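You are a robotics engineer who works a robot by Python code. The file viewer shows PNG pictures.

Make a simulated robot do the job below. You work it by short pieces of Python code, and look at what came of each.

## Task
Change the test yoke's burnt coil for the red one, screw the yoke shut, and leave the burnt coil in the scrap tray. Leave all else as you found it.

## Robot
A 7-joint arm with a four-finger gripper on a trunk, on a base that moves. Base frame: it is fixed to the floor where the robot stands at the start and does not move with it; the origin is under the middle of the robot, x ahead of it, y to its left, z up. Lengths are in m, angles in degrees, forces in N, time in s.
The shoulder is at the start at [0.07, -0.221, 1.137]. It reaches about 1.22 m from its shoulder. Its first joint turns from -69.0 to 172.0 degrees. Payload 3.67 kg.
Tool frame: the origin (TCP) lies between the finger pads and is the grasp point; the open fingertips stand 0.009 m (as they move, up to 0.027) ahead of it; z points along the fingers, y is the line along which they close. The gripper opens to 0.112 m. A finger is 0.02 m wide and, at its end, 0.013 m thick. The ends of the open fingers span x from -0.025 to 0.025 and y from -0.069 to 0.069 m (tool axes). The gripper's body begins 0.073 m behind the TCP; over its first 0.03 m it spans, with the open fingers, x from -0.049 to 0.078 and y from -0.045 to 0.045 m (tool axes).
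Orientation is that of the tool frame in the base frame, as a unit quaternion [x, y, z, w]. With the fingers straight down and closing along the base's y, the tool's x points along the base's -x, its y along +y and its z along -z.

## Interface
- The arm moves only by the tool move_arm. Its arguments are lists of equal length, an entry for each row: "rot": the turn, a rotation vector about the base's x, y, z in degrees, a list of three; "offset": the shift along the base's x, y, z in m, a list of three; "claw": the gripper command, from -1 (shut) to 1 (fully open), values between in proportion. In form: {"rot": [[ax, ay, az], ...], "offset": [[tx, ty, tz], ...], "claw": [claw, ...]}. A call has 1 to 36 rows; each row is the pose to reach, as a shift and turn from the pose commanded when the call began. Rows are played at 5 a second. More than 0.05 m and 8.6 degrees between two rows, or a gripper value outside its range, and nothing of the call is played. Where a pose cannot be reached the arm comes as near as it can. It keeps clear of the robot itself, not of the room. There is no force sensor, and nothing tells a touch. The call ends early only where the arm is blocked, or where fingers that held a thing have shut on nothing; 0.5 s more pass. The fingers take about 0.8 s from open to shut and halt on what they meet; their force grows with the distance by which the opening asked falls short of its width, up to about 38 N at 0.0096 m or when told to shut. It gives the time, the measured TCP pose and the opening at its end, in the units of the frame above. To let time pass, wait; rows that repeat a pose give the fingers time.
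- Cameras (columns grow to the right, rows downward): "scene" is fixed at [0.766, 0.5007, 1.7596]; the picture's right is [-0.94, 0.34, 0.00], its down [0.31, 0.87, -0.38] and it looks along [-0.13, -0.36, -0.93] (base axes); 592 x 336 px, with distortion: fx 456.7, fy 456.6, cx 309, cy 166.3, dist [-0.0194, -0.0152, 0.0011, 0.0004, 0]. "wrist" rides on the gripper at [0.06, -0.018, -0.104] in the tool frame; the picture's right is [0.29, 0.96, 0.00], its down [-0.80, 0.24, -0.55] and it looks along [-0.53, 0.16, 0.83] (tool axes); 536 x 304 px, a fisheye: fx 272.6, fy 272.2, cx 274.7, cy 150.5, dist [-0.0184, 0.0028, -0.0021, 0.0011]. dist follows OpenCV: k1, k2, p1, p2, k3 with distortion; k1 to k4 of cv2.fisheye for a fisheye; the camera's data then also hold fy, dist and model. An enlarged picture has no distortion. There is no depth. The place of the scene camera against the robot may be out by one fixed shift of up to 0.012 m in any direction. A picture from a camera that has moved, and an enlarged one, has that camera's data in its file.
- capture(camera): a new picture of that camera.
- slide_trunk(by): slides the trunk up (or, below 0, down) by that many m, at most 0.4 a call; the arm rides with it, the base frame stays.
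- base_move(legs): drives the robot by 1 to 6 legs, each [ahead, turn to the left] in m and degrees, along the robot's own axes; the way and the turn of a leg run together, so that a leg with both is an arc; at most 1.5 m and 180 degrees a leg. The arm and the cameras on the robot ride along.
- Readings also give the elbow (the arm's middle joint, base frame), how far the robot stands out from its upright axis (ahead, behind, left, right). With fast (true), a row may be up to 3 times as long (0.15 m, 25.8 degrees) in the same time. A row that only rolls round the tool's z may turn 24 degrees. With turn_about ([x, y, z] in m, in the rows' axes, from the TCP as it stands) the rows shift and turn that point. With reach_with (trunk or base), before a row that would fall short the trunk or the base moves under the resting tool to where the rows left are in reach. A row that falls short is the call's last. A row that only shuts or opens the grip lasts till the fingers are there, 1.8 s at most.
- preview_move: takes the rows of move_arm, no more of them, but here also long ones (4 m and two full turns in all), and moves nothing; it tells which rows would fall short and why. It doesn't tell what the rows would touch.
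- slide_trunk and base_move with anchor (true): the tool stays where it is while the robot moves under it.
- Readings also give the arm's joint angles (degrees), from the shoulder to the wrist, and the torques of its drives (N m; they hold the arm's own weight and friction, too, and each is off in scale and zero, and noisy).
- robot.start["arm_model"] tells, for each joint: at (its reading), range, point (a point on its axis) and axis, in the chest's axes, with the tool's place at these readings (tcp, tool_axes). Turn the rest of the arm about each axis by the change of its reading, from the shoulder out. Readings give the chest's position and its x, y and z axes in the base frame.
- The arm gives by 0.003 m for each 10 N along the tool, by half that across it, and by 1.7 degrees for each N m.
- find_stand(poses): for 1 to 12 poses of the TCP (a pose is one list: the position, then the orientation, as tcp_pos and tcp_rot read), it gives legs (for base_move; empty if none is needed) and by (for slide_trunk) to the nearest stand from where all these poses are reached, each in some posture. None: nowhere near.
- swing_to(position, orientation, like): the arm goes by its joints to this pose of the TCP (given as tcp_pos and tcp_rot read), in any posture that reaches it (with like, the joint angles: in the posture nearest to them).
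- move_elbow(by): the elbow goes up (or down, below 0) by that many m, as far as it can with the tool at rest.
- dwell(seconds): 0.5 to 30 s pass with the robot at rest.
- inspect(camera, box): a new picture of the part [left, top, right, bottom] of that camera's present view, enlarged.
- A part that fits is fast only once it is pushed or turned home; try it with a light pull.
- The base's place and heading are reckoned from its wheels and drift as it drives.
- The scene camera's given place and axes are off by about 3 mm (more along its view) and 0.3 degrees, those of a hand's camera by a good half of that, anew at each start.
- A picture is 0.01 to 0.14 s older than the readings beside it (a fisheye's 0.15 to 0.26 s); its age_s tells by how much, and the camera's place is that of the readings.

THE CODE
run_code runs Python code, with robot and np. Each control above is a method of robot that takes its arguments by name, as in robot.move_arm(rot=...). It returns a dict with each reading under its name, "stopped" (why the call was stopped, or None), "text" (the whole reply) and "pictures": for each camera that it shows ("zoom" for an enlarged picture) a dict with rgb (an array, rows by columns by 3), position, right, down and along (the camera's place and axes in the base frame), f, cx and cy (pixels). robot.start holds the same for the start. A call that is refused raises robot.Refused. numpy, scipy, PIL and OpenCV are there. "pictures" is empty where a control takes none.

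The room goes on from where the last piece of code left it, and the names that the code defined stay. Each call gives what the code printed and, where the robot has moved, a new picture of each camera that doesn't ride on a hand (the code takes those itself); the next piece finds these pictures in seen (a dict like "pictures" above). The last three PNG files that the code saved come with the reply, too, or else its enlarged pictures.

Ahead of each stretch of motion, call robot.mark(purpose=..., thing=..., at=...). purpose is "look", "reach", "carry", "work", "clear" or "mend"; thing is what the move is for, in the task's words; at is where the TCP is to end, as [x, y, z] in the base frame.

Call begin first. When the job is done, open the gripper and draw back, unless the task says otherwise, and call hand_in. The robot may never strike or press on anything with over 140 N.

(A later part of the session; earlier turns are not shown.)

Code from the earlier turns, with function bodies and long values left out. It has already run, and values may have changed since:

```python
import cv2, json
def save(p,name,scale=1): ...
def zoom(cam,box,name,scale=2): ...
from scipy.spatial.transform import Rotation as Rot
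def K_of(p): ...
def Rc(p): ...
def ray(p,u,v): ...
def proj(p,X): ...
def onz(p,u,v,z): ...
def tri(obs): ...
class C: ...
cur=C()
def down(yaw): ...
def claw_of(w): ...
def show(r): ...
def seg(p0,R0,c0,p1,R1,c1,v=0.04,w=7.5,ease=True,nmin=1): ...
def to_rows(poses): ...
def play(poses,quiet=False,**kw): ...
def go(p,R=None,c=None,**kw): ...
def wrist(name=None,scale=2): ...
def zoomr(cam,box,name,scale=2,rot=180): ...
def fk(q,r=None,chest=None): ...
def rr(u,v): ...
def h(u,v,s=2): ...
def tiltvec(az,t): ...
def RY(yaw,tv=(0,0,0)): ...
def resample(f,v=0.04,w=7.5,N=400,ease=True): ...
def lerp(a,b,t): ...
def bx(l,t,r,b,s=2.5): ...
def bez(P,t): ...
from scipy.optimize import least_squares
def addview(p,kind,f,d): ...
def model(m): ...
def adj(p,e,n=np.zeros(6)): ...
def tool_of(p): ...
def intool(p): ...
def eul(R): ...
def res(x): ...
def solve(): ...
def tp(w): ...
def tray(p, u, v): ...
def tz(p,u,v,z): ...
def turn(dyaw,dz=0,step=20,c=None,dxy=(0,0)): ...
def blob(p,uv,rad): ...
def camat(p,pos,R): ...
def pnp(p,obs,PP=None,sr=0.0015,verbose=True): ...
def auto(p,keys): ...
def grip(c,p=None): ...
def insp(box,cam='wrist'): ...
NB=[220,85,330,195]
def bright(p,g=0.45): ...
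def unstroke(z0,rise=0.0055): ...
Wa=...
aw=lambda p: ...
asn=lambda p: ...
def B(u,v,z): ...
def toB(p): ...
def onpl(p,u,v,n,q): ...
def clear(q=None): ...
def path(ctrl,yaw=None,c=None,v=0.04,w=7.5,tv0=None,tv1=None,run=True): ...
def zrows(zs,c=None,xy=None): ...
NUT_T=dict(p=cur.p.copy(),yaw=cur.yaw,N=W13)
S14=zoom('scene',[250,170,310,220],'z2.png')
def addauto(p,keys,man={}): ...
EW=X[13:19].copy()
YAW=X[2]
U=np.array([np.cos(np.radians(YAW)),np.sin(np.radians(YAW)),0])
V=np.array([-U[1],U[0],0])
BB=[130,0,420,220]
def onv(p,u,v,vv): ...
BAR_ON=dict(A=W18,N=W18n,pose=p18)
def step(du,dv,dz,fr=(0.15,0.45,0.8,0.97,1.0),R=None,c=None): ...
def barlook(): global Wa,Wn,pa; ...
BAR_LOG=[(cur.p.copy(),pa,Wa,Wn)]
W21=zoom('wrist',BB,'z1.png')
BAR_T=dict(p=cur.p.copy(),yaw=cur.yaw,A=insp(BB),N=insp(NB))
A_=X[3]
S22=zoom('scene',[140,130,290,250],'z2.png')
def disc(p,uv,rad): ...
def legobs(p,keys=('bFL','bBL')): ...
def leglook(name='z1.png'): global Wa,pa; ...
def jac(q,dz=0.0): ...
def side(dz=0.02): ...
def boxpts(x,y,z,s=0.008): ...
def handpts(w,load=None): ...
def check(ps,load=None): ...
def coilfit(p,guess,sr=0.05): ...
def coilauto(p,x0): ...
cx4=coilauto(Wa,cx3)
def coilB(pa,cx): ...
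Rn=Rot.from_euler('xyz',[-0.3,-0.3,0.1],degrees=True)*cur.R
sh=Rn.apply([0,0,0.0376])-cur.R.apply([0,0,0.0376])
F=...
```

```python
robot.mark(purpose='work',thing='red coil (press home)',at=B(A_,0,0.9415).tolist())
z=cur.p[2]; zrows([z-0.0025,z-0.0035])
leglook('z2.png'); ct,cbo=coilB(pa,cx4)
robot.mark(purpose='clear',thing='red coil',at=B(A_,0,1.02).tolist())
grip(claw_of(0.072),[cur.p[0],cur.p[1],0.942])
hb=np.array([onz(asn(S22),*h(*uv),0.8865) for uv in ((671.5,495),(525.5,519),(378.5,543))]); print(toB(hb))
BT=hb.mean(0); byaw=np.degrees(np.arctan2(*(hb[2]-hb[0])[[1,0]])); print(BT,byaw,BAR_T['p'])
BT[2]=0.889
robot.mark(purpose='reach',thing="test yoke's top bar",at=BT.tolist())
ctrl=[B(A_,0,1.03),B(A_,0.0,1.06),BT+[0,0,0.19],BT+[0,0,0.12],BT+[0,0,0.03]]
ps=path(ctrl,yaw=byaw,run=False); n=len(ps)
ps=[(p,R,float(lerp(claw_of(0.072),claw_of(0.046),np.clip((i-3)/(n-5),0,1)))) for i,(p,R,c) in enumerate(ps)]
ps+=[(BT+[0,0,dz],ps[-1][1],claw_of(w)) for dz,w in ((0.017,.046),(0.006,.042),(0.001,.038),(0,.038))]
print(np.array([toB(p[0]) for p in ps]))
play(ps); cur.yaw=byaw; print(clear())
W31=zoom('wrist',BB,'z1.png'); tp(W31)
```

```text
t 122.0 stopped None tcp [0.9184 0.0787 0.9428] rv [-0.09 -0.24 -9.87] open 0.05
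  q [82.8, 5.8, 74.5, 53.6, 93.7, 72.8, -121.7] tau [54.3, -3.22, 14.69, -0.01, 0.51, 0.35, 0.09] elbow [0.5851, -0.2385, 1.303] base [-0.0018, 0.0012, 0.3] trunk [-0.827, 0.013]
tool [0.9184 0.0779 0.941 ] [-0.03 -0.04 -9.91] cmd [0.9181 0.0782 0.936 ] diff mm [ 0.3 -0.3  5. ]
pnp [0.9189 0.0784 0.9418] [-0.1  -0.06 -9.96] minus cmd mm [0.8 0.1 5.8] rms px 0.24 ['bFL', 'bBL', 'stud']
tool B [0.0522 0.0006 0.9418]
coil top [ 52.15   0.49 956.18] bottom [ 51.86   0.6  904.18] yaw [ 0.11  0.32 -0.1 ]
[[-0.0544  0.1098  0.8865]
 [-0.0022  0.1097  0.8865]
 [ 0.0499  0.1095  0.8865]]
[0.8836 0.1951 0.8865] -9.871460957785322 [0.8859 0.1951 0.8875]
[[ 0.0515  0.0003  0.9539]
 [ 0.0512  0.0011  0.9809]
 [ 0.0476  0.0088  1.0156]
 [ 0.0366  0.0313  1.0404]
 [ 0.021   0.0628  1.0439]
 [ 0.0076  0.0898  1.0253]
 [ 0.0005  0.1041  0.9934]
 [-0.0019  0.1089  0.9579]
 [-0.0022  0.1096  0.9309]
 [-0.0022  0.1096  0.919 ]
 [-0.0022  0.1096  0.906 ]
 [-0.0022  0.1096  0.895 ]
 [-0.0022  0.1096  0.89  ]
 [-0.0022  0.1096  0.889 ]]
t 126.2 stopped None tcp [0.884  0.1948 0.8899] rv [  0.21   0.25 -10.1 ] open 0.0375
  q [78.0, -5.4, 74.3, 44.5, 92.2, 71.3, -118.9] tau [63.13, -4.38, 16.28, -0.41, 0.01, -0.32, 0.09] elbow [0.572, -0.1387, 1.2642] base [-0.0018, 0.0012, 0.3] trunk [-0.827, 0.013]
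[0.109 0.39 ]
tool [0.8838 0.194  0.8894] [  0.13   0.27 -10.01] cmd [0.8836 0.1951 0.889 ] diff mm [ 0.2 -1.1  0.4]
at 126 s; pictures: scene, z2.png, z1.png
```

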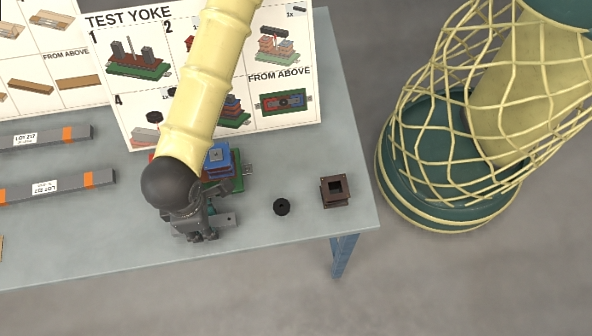

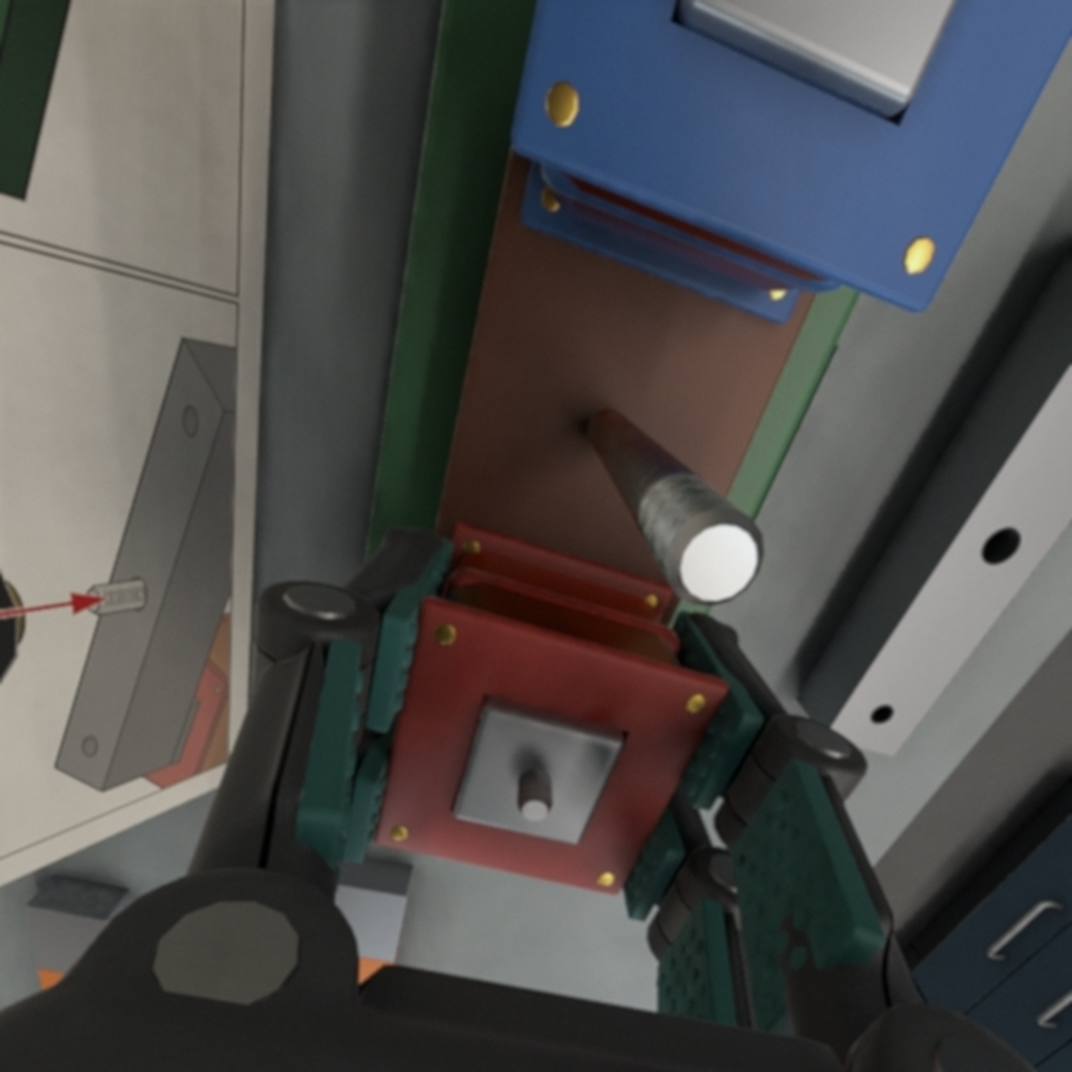

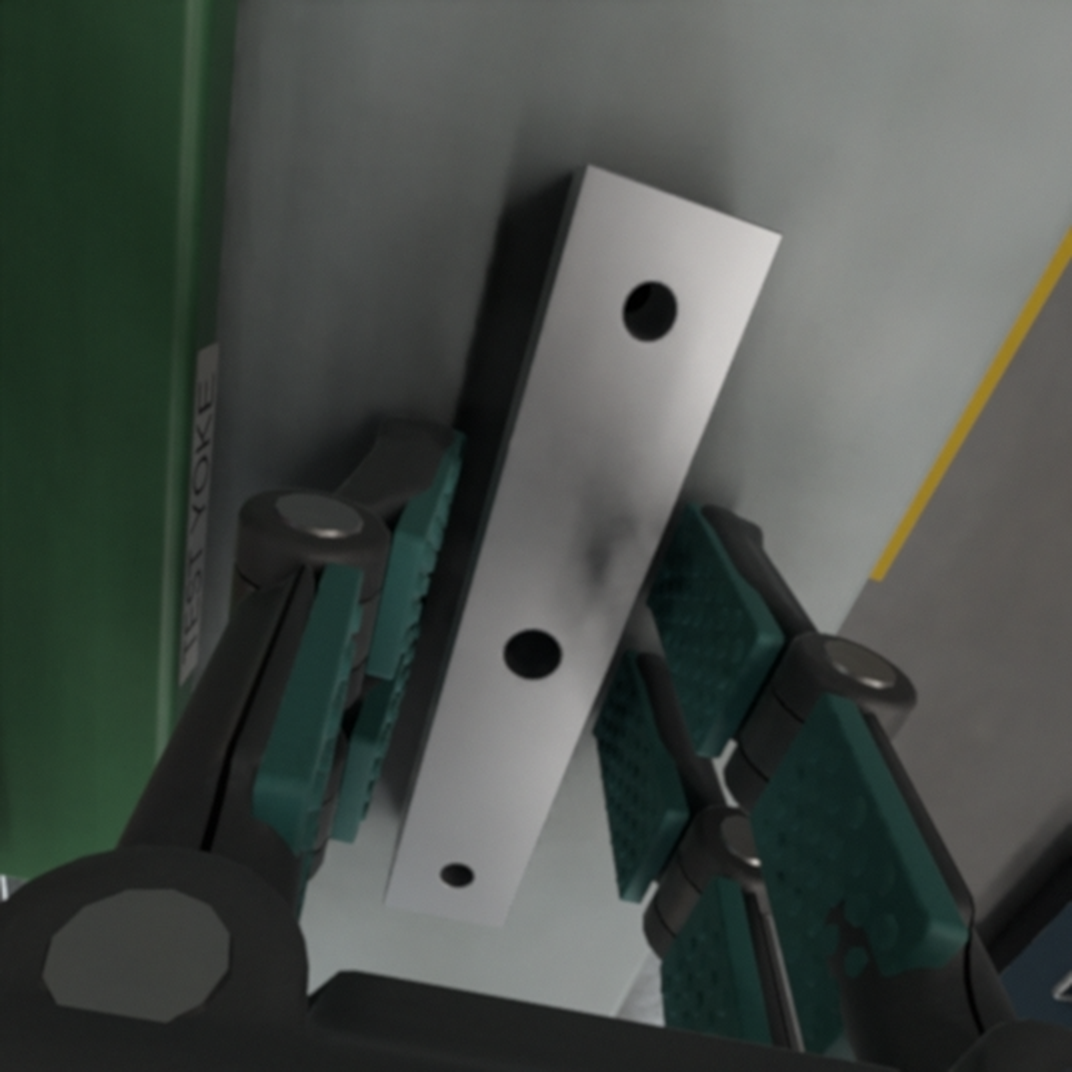

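```python
def dark(p,uv,rad):
    im=cv2.GaussianBlur(p['rgb'].astype(float).mean(2),(0,0),0.5); u,v=uv
    from scipy.ndimage import map_coordinates
    for it in range(3):
        pts=[]; rs=np.linspace(0.4*rad,1.6*rad,80)
        for a in np.linspace(0,2*np.pi,48,endpoint=False):
            pr=map_coordinates(im,[v+rs*np.sin(a),u+rs*np.cos(a)],order=3,prefilter=False); g=np.gradient(pr); i=g.argmax(); pts.append((u+rs[i]*np.cos(a),v+rs[i]*np.sin(a)))
        (u,v),ax,_=cv2.fitEllipse(np.array(pts,np.float32))
    return u,v
BM=np.array([[A_,0,0],[0,0,0],[-A_,0,0]])
def barfit(p,x0=np.array([0,0,0.003,0,0]),use=(0,1,2)):
    q=adj(intool(p),EW); M=lambda x:x[:3]+Rot.from_rotvec([0,x[3],x[4]]).apply(BM[list(use)])
    rad=np.array([0.0033*1.15,0.0047,0.0033])[list(use)]
    o=np.array([dark(p,uv,p['f']*r/np.linalg.norm(m-q['position'])) for uv,m,r in zip(proj(q,M(x0)),M(x0),rad)])
    s=least_squares(lambda x:np.r_[((proj(q,M(x))-o)/0.15).ravel(),x[3]/0.005],x0,x_scale=0.001)
    print('holes',(o*2+.5).round(1).tolist(),'bar in tool mm',(s.x[:3]*1000).round(2),'deg',np.degrees(s.x[3:]).round(2),'res',(s.fun[:-1]*.15).round(2)); return s.x
b_old=barfit(W21); b31=barfit(W31)
pp=cur.p+cur.R.apply([0,b31[1],0]); Rb=RY(YAW); cur.yaw=YAW
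play([(pp,Rb,-1),(pp,Rb,-1)])
W32=insp(BB); b32=barfit(W32)
TOP=B(0,0,1.036)
robot.mark(purpose='carry',thing="test yoke's top bar",at=B(0,0,0.9875).tolist())
ctrl=[B(0,0.11,1.03),B(0,0.11,1.08),B(0,0.0,1.09),TOP+[0,0,0.035],TOP]
ps=path(ctrl,run=False,v=0.032); ps+=[(TOP+[0,0,dz],Rb,-1) for dz in (-0.004,-0.005)]
print(np.array([toB(p[0]) for p in ps]))
if abs(cur.r['opening']-0.0253)<0.002:
    play(ps); barlook(); b33=barfit(Wa); side(); S33=zoom('scene',[140,115,260,195],'z2.png')
def barB(pa,b):
    Rq=pa[1]*Rot.from_rotvec([0,b[3],b[4]]); top=pa[0]+pa[1].apply(b[:3]); out=toB(top+Rq.apply(BM+[0,0,0.025])); print('bar underside holes mm',(out*1000).round(2).tolist()); return out
barB(pa,b33); print('before'); barB(BAR_ON['pose'],b_old); [barB(l[1],b_old) for l in BAR_LOG]
```

```text
holes [[663.3, 302.2], [538.9, 656.4], [459.9, 881.4]] bar in tool mm [ 1.56 -0.16  1.34] deg [-0.08 -0.1 ] res [-0.   -0.01  0.    0.02 -0.   -0.01]
holes [[649.6, 311.1], [532.2, 654.0], [456.7, 874.9]] bar in tool mm [-0.13 -0.74  4.53] deg [-0.18 -0.22] res [-0.   -0.01  0.    0.04 -0.   -0.03]
t 127.1 stopped None tcp [0.8841 0.1939 0.8894] rv [ 0.13 -0.22 -9.98] open 0.0249
  q [78.1, -5.1, 74.1, 45.2, 91.8, 70.9, -118.3] tau [61.94, -4.27, 17.0, -1.14, 0.04, 0.13, -0.04] elbow [0.5721, -0.1395, 1.2667] base [-0.0018, 0.0012, 0.3] trunk [-0.827, 0.013]
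holes [[659.5, 306.7], [537.5, 655.3], [460.1, 876.8]] bar in tool mm [ 0.85 -0.15  2.89] deg [ 0.22 -0.15] res [-0.02  0.01  0.04 -0.04 -0.03  0.03]
[[-0.0021  0.109   0.899 ]
 [-0.0017  0.109   0.9217]
 [-0.0013  0.1084  0.9519]
 [-0.0009  0.1058  0.9821]
 [-0.0006  0.0996  1.0117]
 [-0.0003  0.087   1.0391]
 [-0.0001  0.066   1.0605]
 [-0.      0.038   1.0715]
 [-0.      0.0091  1.0661]
 [-0.      0.0002  1.046 ]
 [ 0.      0.      1.036 ]
 [ 0.      0.      1.032 ]
 [ 0.      0.      1.031 ]]
t 130.2 stopped None tcp [0.8682 0.0859 1.0336] rv [ 0.13 -0.22 -9.98] open 0.0249
  q [88.9, 11.6, 76.6, 69.8, 93.6, 76.8, -112.1] tau [67.42, 0.48, 26.89, -1.35, 0.06, -0.29, 0.12] elbow [0.5869, -0.2908, 1.3608] base [-0.0018, 0.0012, 0.3] trunk [-0.827, 0.013]
tool [0.8679 0.0854 1.0337] [ 0.03 -0.11 -9.98] cmd [0.8673 0.0866 1.031 ] diff mm [ 0.6 -1.3  2.7]
pnp [0.8685 0.085  1.0325] [ 0.03 -0.12 -9.97] minus cmd mm [ 1.2 -1.7  1.5] rms px 0.07 ['bFR', 'bBR', 'bBL']
tool B [ 0.0015 -0.0014  1.0325]
holes [[663.9, 311.1], [538.2, 655.4], [460.7, 876.9]] bar in tool mm [0.48 0.27 3.49] deg [-0.01  0.26] res [-0.23 -0.08  0.59  0.22 -0.36 -0.13]
side force on tool (u,v) [-0.3 -0.5]
bar underside holes mm [[-51.04, -0.69, 1003.92], [1.07, -1.16, 1004.04], [53.18, -1.63, 1004.16]]
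before
bar underside holes mm [[-52.5, 0.17, 959.59], [-0.39, 0.13, 959.48], [51.72, 0.09, 959.37]]
bar underside holes mm [[-52.83, -0.09, 969.46], [-0.72, -0.05, 969.37], [51.39, 0.0, 969.28]]
bar underside holes mm [[-51.47, 0.4, 986.17], [0.64, 0.42, 986.03], [52.75, 0.44, 985.88]]
bar underside holes mm [[-52.65, -0.49, 1005.55], [-0.54, -0.57, 1005.43], [51.57, -0.66, 1005.31]]
at 130 s; pictures: scene, z3.png, z2.png
```

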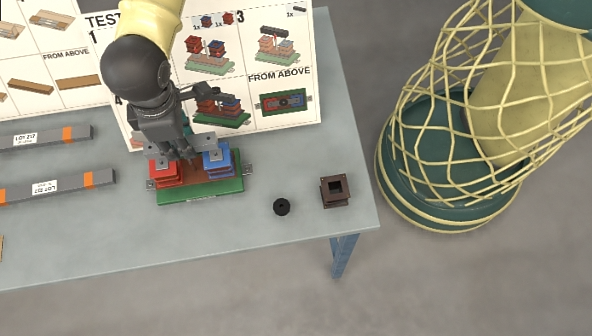

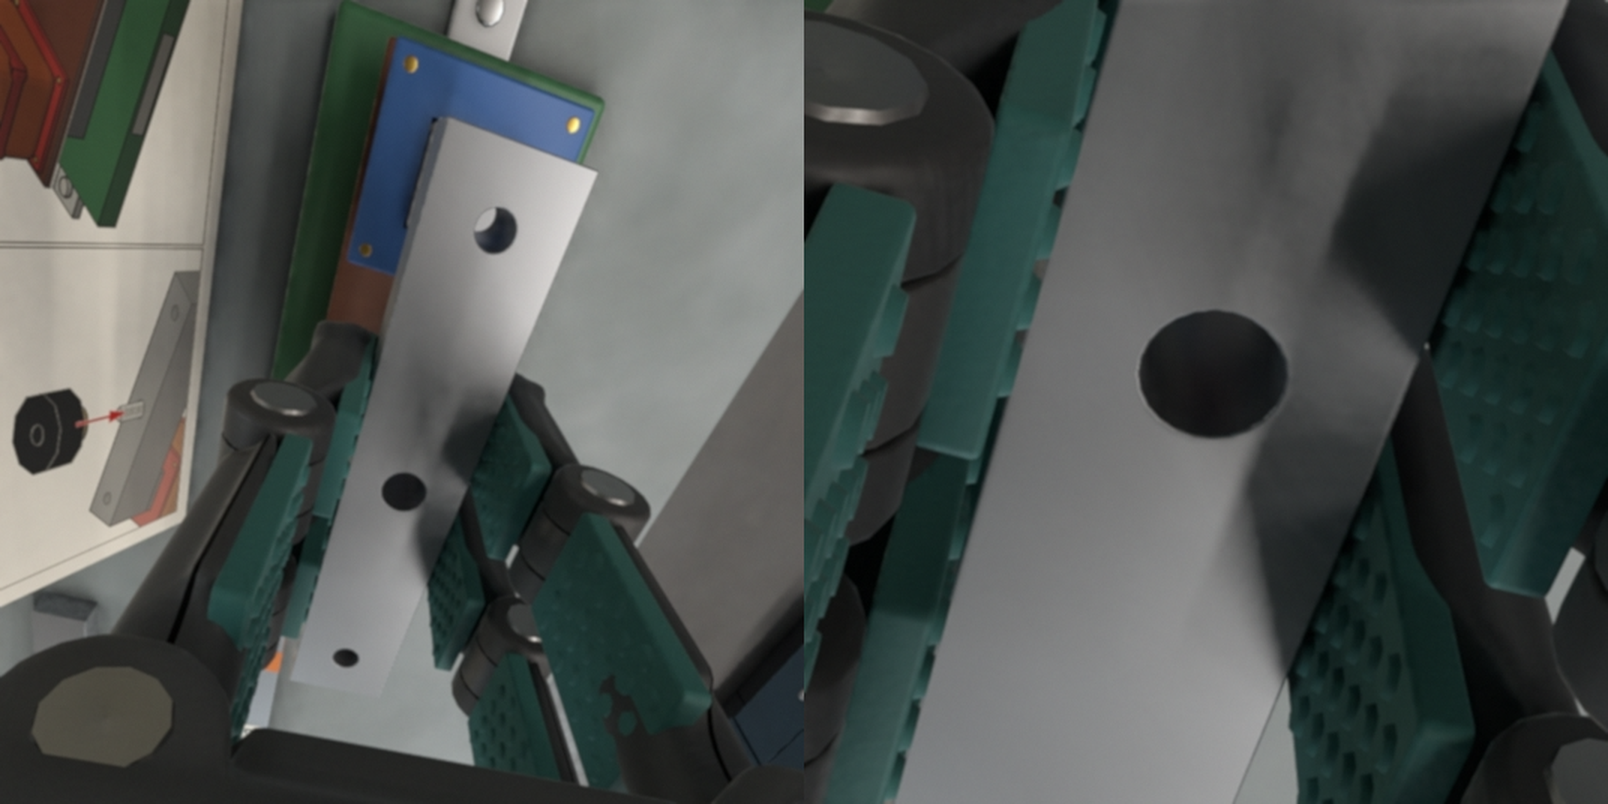

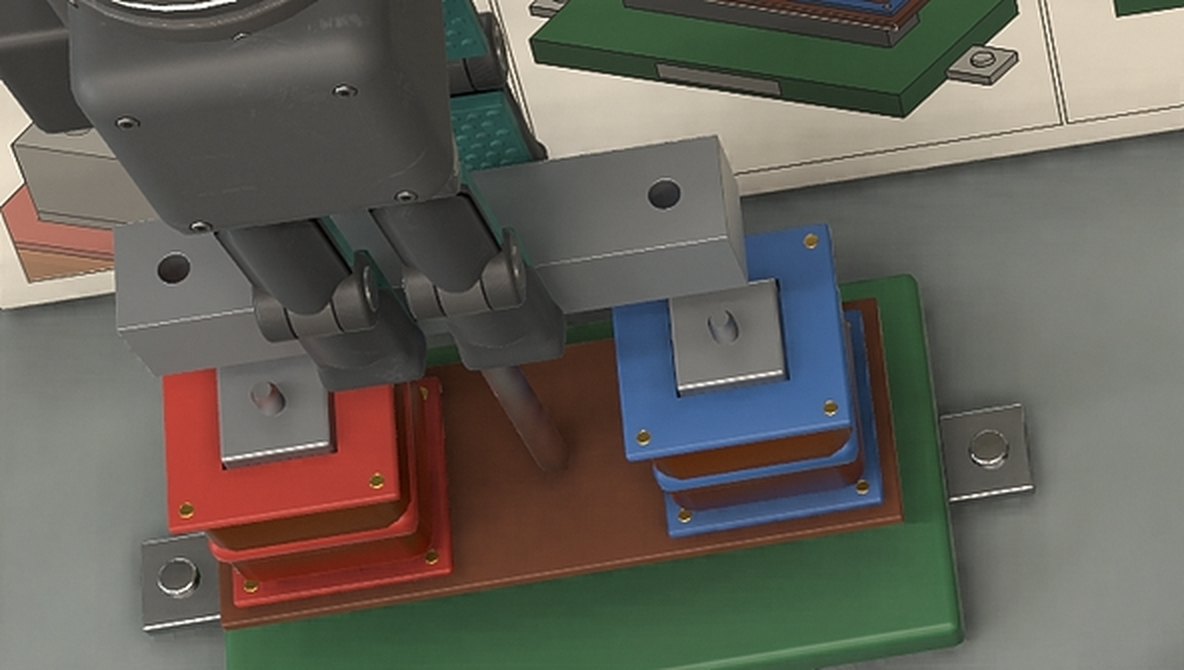

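```python
o=barB(pa,b32)*1000
step(-o[1,0]*0.8,-o[1,1]*0.85,-3.5,fr=(0.4,0.9,1.0,1.0))
barlook(); side(); o=barB(pa,b32)*1000
```

```text
bar underside holes mm [[-51.51, -1.49, 1004.73], [0.6, -1.58, 1004.64], [52.71, -1.67, 1004.55]]
t 131.1 stopped None tcp [0.8685 0.0878 1.0271] rv [ 0.13 -0.22 -9.98] open 0.0249
  q [88.6, 11.2, 76.5, 69.3, 93.5, 76.5, -112.1] tau [66.89, -0.15, 26.39, -0.69, -0.06, -0.26, 0.05] elbow [0.5849, -0.2872, 1.3587] base [-0.0018, 0.0012, 0.3] trunk [-0.827, 0.013]
tool [0.8693 0.0885 1.0272] [ 0.02 -0.24 -9.97] cmd [0.8671 0.088  1.0275] diff mm [ 2.3  0.4 -0.3]
pnp [0.8681 0.087  1.0274] [ 0.01 -0.23 -9.97] minus cmd mm [ 1.1 -1.  -0.1] rms px 0.11 ['bFR', 'bBR', 'bBL']
tool B [0.0008 0.0005 1.0274]
side force on tool (u,v) [-0.7 -0.2]
bar underside holes mm [[-52.18, 0.47, 999.53], [-0.07, 0.38, 999.54], [52.04, 0.28, 999.55]]
at 131 s; pictures: scene, z3.png
```

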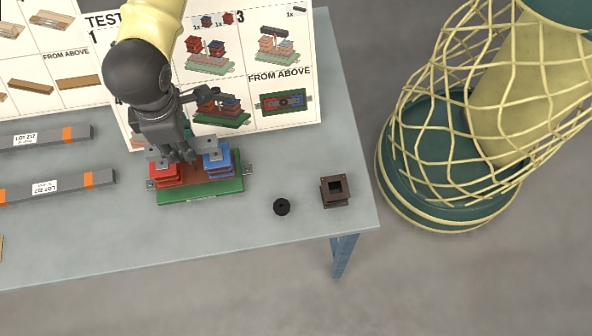

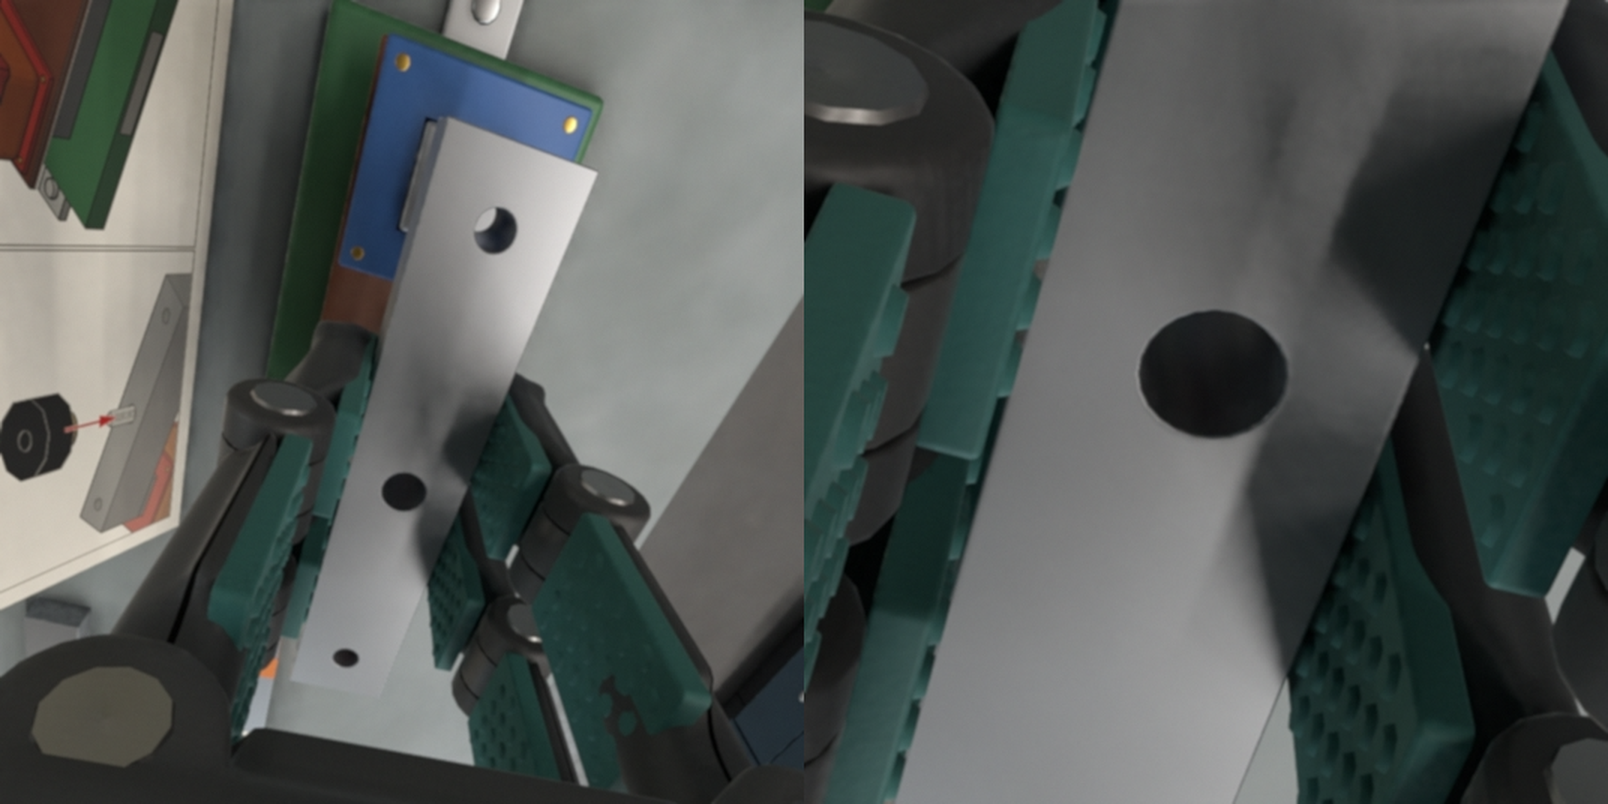

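```python
step(0,-0.25,-9,fr=(0.15,0.45,0.75,0.95,1.0))
barlook(); F=side(); o=barB(pa,b32)*1000
if pa[0][2]-cur.p[2]<0.003 and cur.r['joint torques'][0]>61:
    step(np.clip(-0.6*o[1,0]+0.12*F[0],-1,1),np.clip(-0.6*o[1,1]+0.12*F[1],-1,1),-22,fr=(0.08,0.27,0.48,0.69,0.88,0.99,1.0))
    barlook(); F=side(); o=barB(pa,b32)*1000
```

```text
t 132.2 stopped None tcp [0.8667 0.0876 1.0185] rv [ 0.13 -0.22 -9.98] open 0.0249
  q [88.2, 11.3, 76.2, 69.4, 93.1, 75.9, -112.0] tau [65.33, -1.19, 26.96, -0.16, 0.69, 0.04, 0.03] elbow [0.5811, -0.2905, 1.3525] base [-0.0018, 0.0012, 0.3] trunk [-0.827, 0.013]
tool [0.8673 0.0864 1.0195] [ 0.09 -0.35 -9.96] cmd [0.867  0.0878 1.0185] diff mm [ 0.2 -1.4  1. ]
pnp [0.8675 0.0874 1.0199] [ 0.09 -0.35 -9.98] minus cmd mm [ 0.4 -0.4  1.4] rms px 0.08 ['bFR', 'bBR', 'bBL']
tool B [0.     0.0008 1.0199]
side force on tool (u,v) [ 2.7 -0.3]
bar underside holes mm [[-52.87, 0.76, 991.88], [-0.76, 0.65, 992.0], [51.35, 0.54, 992.11]]
t 133.9 stopped None tcp [0.8663 0.0867 0.9983] rv [ 0.13 -0.22 -9.98] open 0.0249
  q [86.9, 10.9, 75.6, 68.3, 92.6, 74.8, -112.5] tau [66.28, 0.46, 26.15, -0.39, -0.12, -0.3, 0.15] elbow [0.585, -0.2824, 1.3404] base [-0.0018, 0.0012, 0.3] trunk [-0.827, 0.013]
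tool [0.869  0.0862 0.9968] [ 0.02 -0.12 -9.94] cmd [0.8677 0.0873 0.9965] diff mm [ 1.3 -1.1  0.3]
pnp [0.8677 0.0866 0.9973] [ 0.03 -0.11 -9.94] minus cmd mm [-0.  -0.6  0.8] rms px 0.27 ['bFR', 'bBR', 'bBL']
tool B [0.0004 0.     0.9973]
side force on tool (u,v) [-1.  -0.2]
bar underside holes mm [[-52.64, -0.04, 969.51], [-0.53, -0.11, 969.41], [51.58, -0.18, 969.3]]
at 134 s; pictures: scene, z3.png
```

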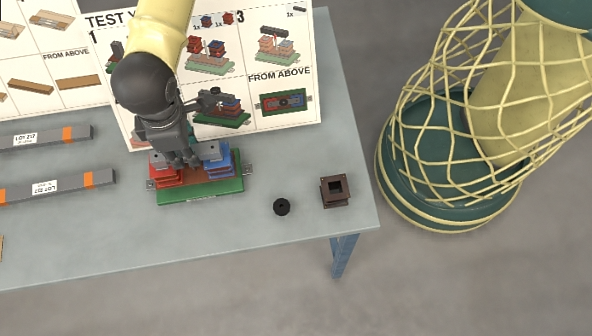

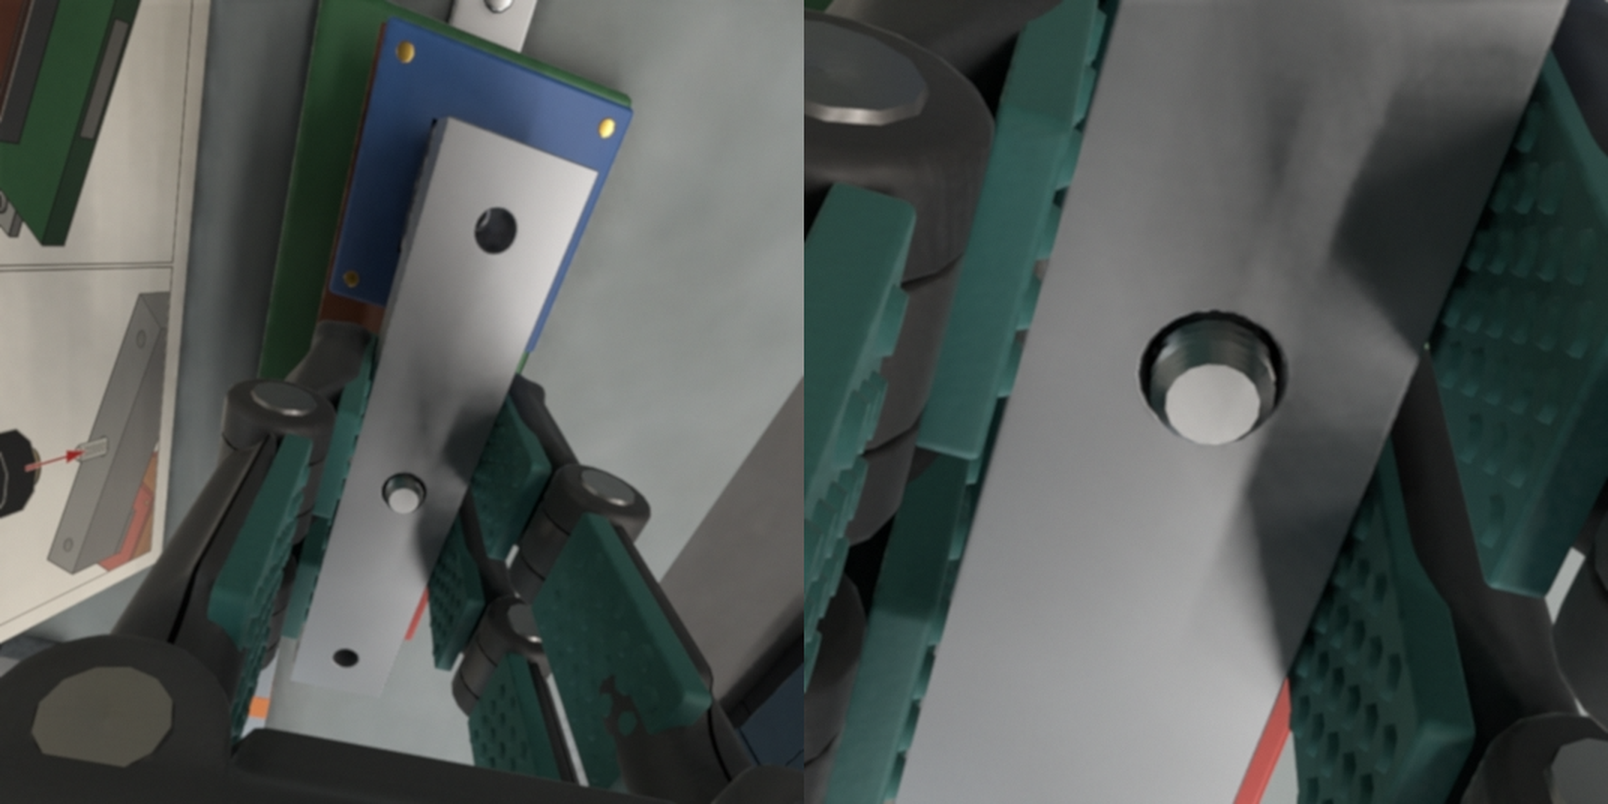

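```python
step(0,0.1,-12.5,fr=(0.12,0.35,0.58,0.78,0.93,1.0))
barlook(); F=side(); o=barB(pa,b32)*1000
S34=zoom('scene',[140,115,260,195],'z2.png')
```

```text
t 135.3 stopped None tcp [0.8685 0.0871 0.9871] rv [ 0.13 -0.22 -9.98] open 0.0249
  q [86.3, 10.6, 75.3, 67.8, 92.3, 74.2, -112.7] tau [61.99, -0.55, 22.96, -0.75, -0.02, -0.32, -0.04] elbow [0.5847, -0.2824, 1.338] base [-0.0018, 0.0012, 0.3] trunk [-0.827, 0.013]
tool [0.8682 0.0866 0.9867] [ 0.15 -0.15 -9.89] cmd [0.8677 0.0874 0.984 ] diff mm [ 0.5 -0.7  2.7]
pnp [0.8681 0.0869 0.9871] [ 0.15 -0.15 -9.9 ] minus cmd mm [ 0.4 -0.5  3.1] rms px 0.09 ['bFR', 'bBR', 'bBL']
tool B [0.0008 0.0004 0.9871]
side force on tool (u,v) [-0.7 -0.5]
bar underside holes mm [[-52.2, 0.34, 959.31], [-0.09, 0.31, 959.25], [52.02, 0.28, 959.19]]
at 135 s; pictures: scene, z3.png, z2.png
```

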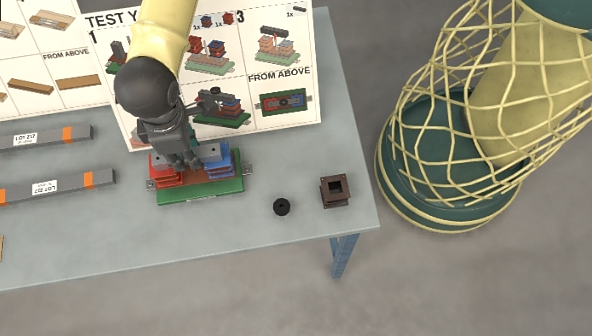

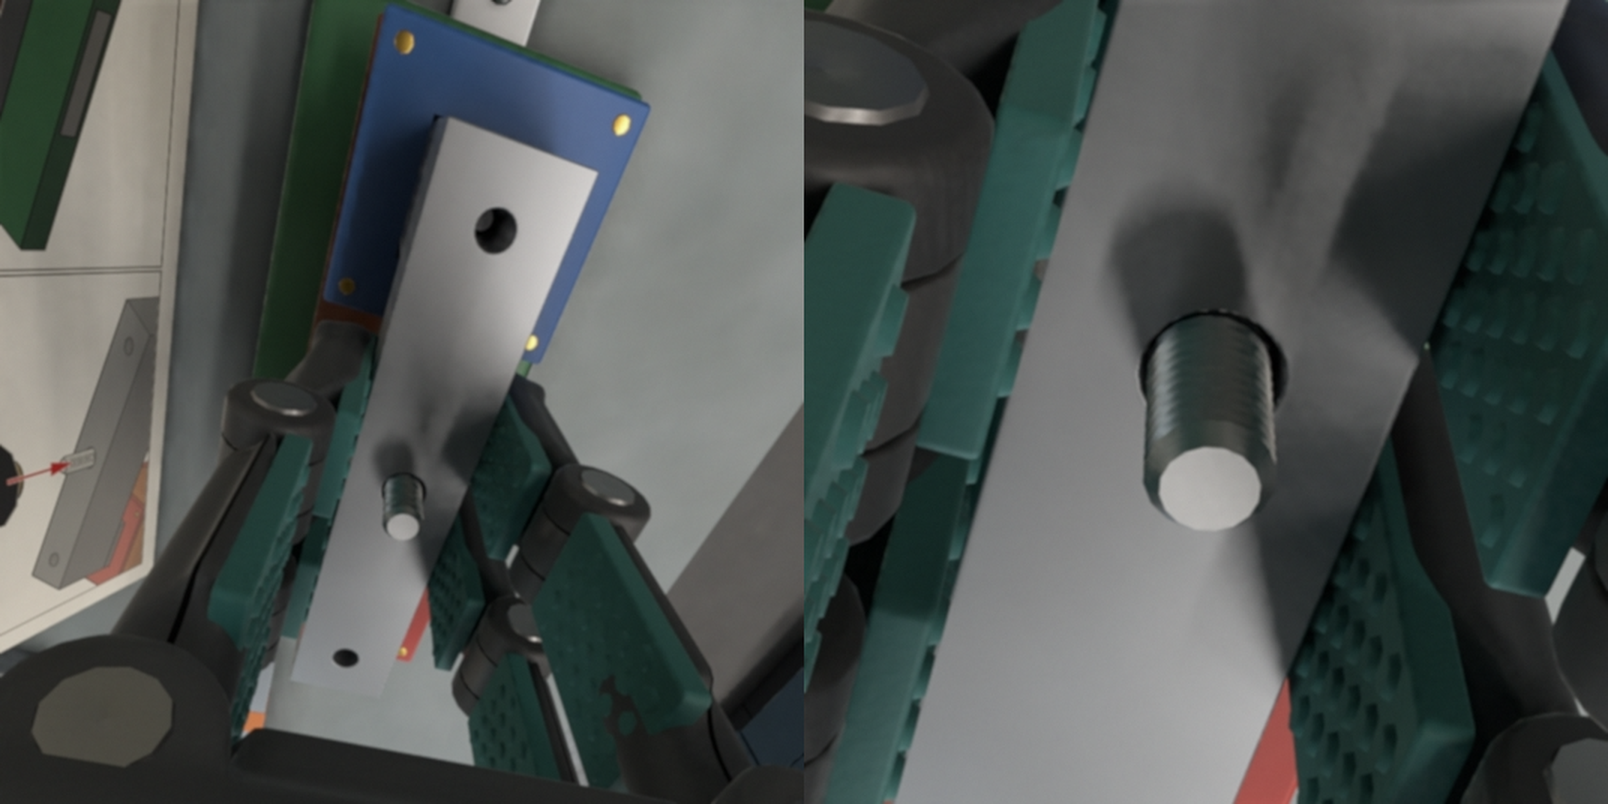

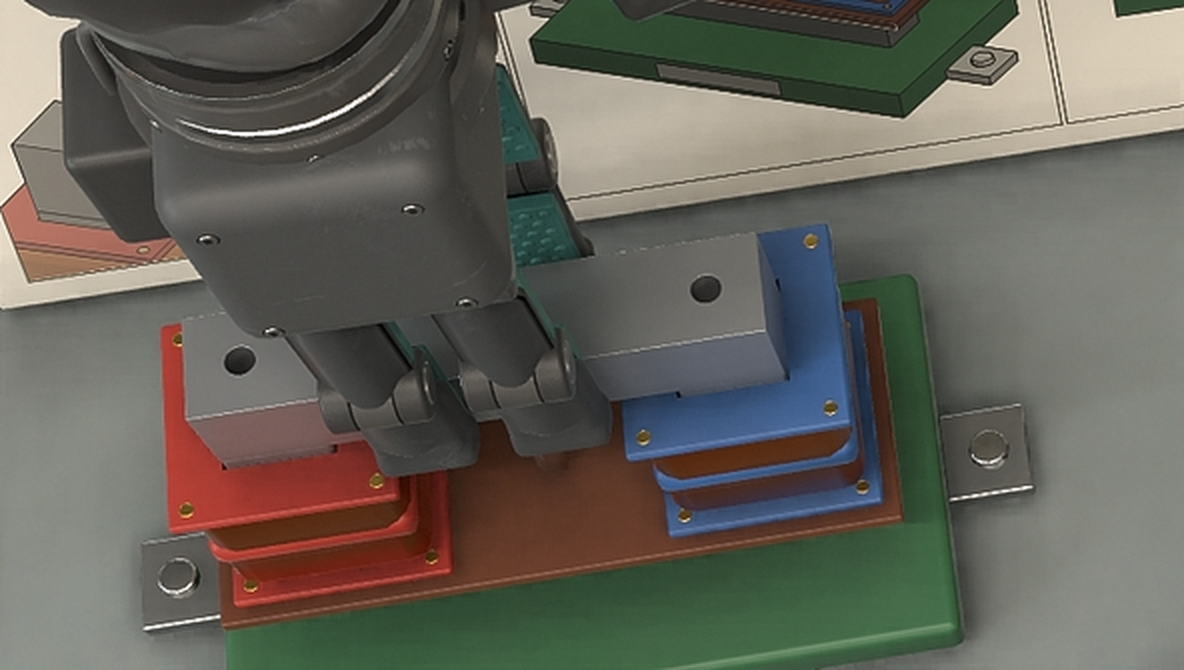

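```python
robot.mark(purpose='work',thing="test yoke's top bar (press home)",at=B(0,0,0.987).tolist())
z=cur.p[2]; zrows([z-0.0025,z-0.0035]); barlook(); barB(pa,b32)
robot.mark(purpose='clear',thing="test yoke's top bar",at=B(0,0,1.05).tolist())
grip(claw_of(0.05),[cur.p[0],cur.p[1],0.9875])
NT=onz(asn(S14),*h(611,482),0.8812); print(NT,NUT_T['p']); NT[2]=0.8915
robot.mark(purpose='reach',thing="test yoke's nut",at=NT.tolist())
ctrl=[B(0,0,1.07),B(0,0,1.09),NT+[0,0,0.20],NT+[0,0,0.13],NT+[0,0,0.03]]
ps=path(ctrl,yaw=26.5,run=False)
ps+=[(NT+[0,0,dz],ps[-1][1],claw_of(0.05)) for dz in (0.017,0.006,0.001,0)]
print(np.array([toB(p[0]) for p in ps]))
play(ps); cur.yaw=26.5; print(clear())
W35=zoom('wrist',NB,'z1.png'); tp(W35); S35=zoom('scene',[140,115,260,195],'z2.png')
```

```text
t 135.9 stopped None tcp [0.8687 0.0869 0.987 ] rv [ 0.13 -0.22 -9.87] open 0.0249
  q [86.3, 10.6, 75.3, 67.6, 92.3, 74.2, -112.8] tau [56.12, -0.2, 18.03, -1.19, -0.69, -0.98, 0.39] elbow [0.5873, -0.2826, 1.3358] base [-0.0018, 0.0012, 0.3] trunk [-0.827, 0.013]
tool [0.8684 0.0865 0.9866] [ 0.15 -0.19 -9.87] cmd [0.8677 0.0874 0.9805] diff mm [ 0.6 -0.9  6.1]
pnp [0.8684 0.0868 0.9872] [ 0.15 -0.18 -9.89] minus cmd mm [ 0.7 -0.5  6.7] rms px 0.12 ['bFR', 'bBR', 'bBL']
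tool B [0.0011 0.0003 0.9872]
bar underside holes mm [[-51.91, 0.29, 959.38], [0.2, 0.27, 959.34], [52.31, 0.25, 959.31]]
[0.7253 0.2119 0.8812] [0.7266 0.2121 0.8905]
[[ 0.0002  0.0007  1.    ]
 [-0.0021  0.0018  1.0283]
 [-0.0195  0.0123  1.0592]
 [-0.0502  0.0311  1.0701]
 [-0.0823  0.0509  1.0678]
 [-0.1128  0.0696  1.0554]
 [-0.1382  0.0854  1.0324]
 [-0.1541  0.0952  0.9997]
 [-0.1602  0.0989  0.9625]
 [-0.1611  0.0995  0.934 ]
 [-0.1611  0.0995  0.9215]
 [-0.1611  0.0995  0.9085]
 [-0.1611  0.0995  0.8975]
 [-0.1611  0.0995  0.8925]
 [-0.1611  0.0995  0.8915]]
t 140.4 stopped None tcp [0.7247 0.2126 0.8914] rv [-0.17  0.28 26.35] open 0.0503
  q [81.0, 2.8, 71.0, 76.5, 85.4, 69.3, -130.3] tau [56.4, -1.68, 23.53, 1.26, -0.11, -0.23, 0.09] elbow [0.5818, -0.2129, 1.286] base [-0.0018, 0.0012, 0.3] trunk [-0.827, 0.013]
[0.104 0.404]
tool [0.7258 0.2126 0.8913] [-0.08  0.19 26.41] cmd [0.7253 0.2119 0.8915] diff mm [ 0.5  0.7 -0.2]
at 140 s; pictures: scene, z3.png, z1.png, z2.png
```

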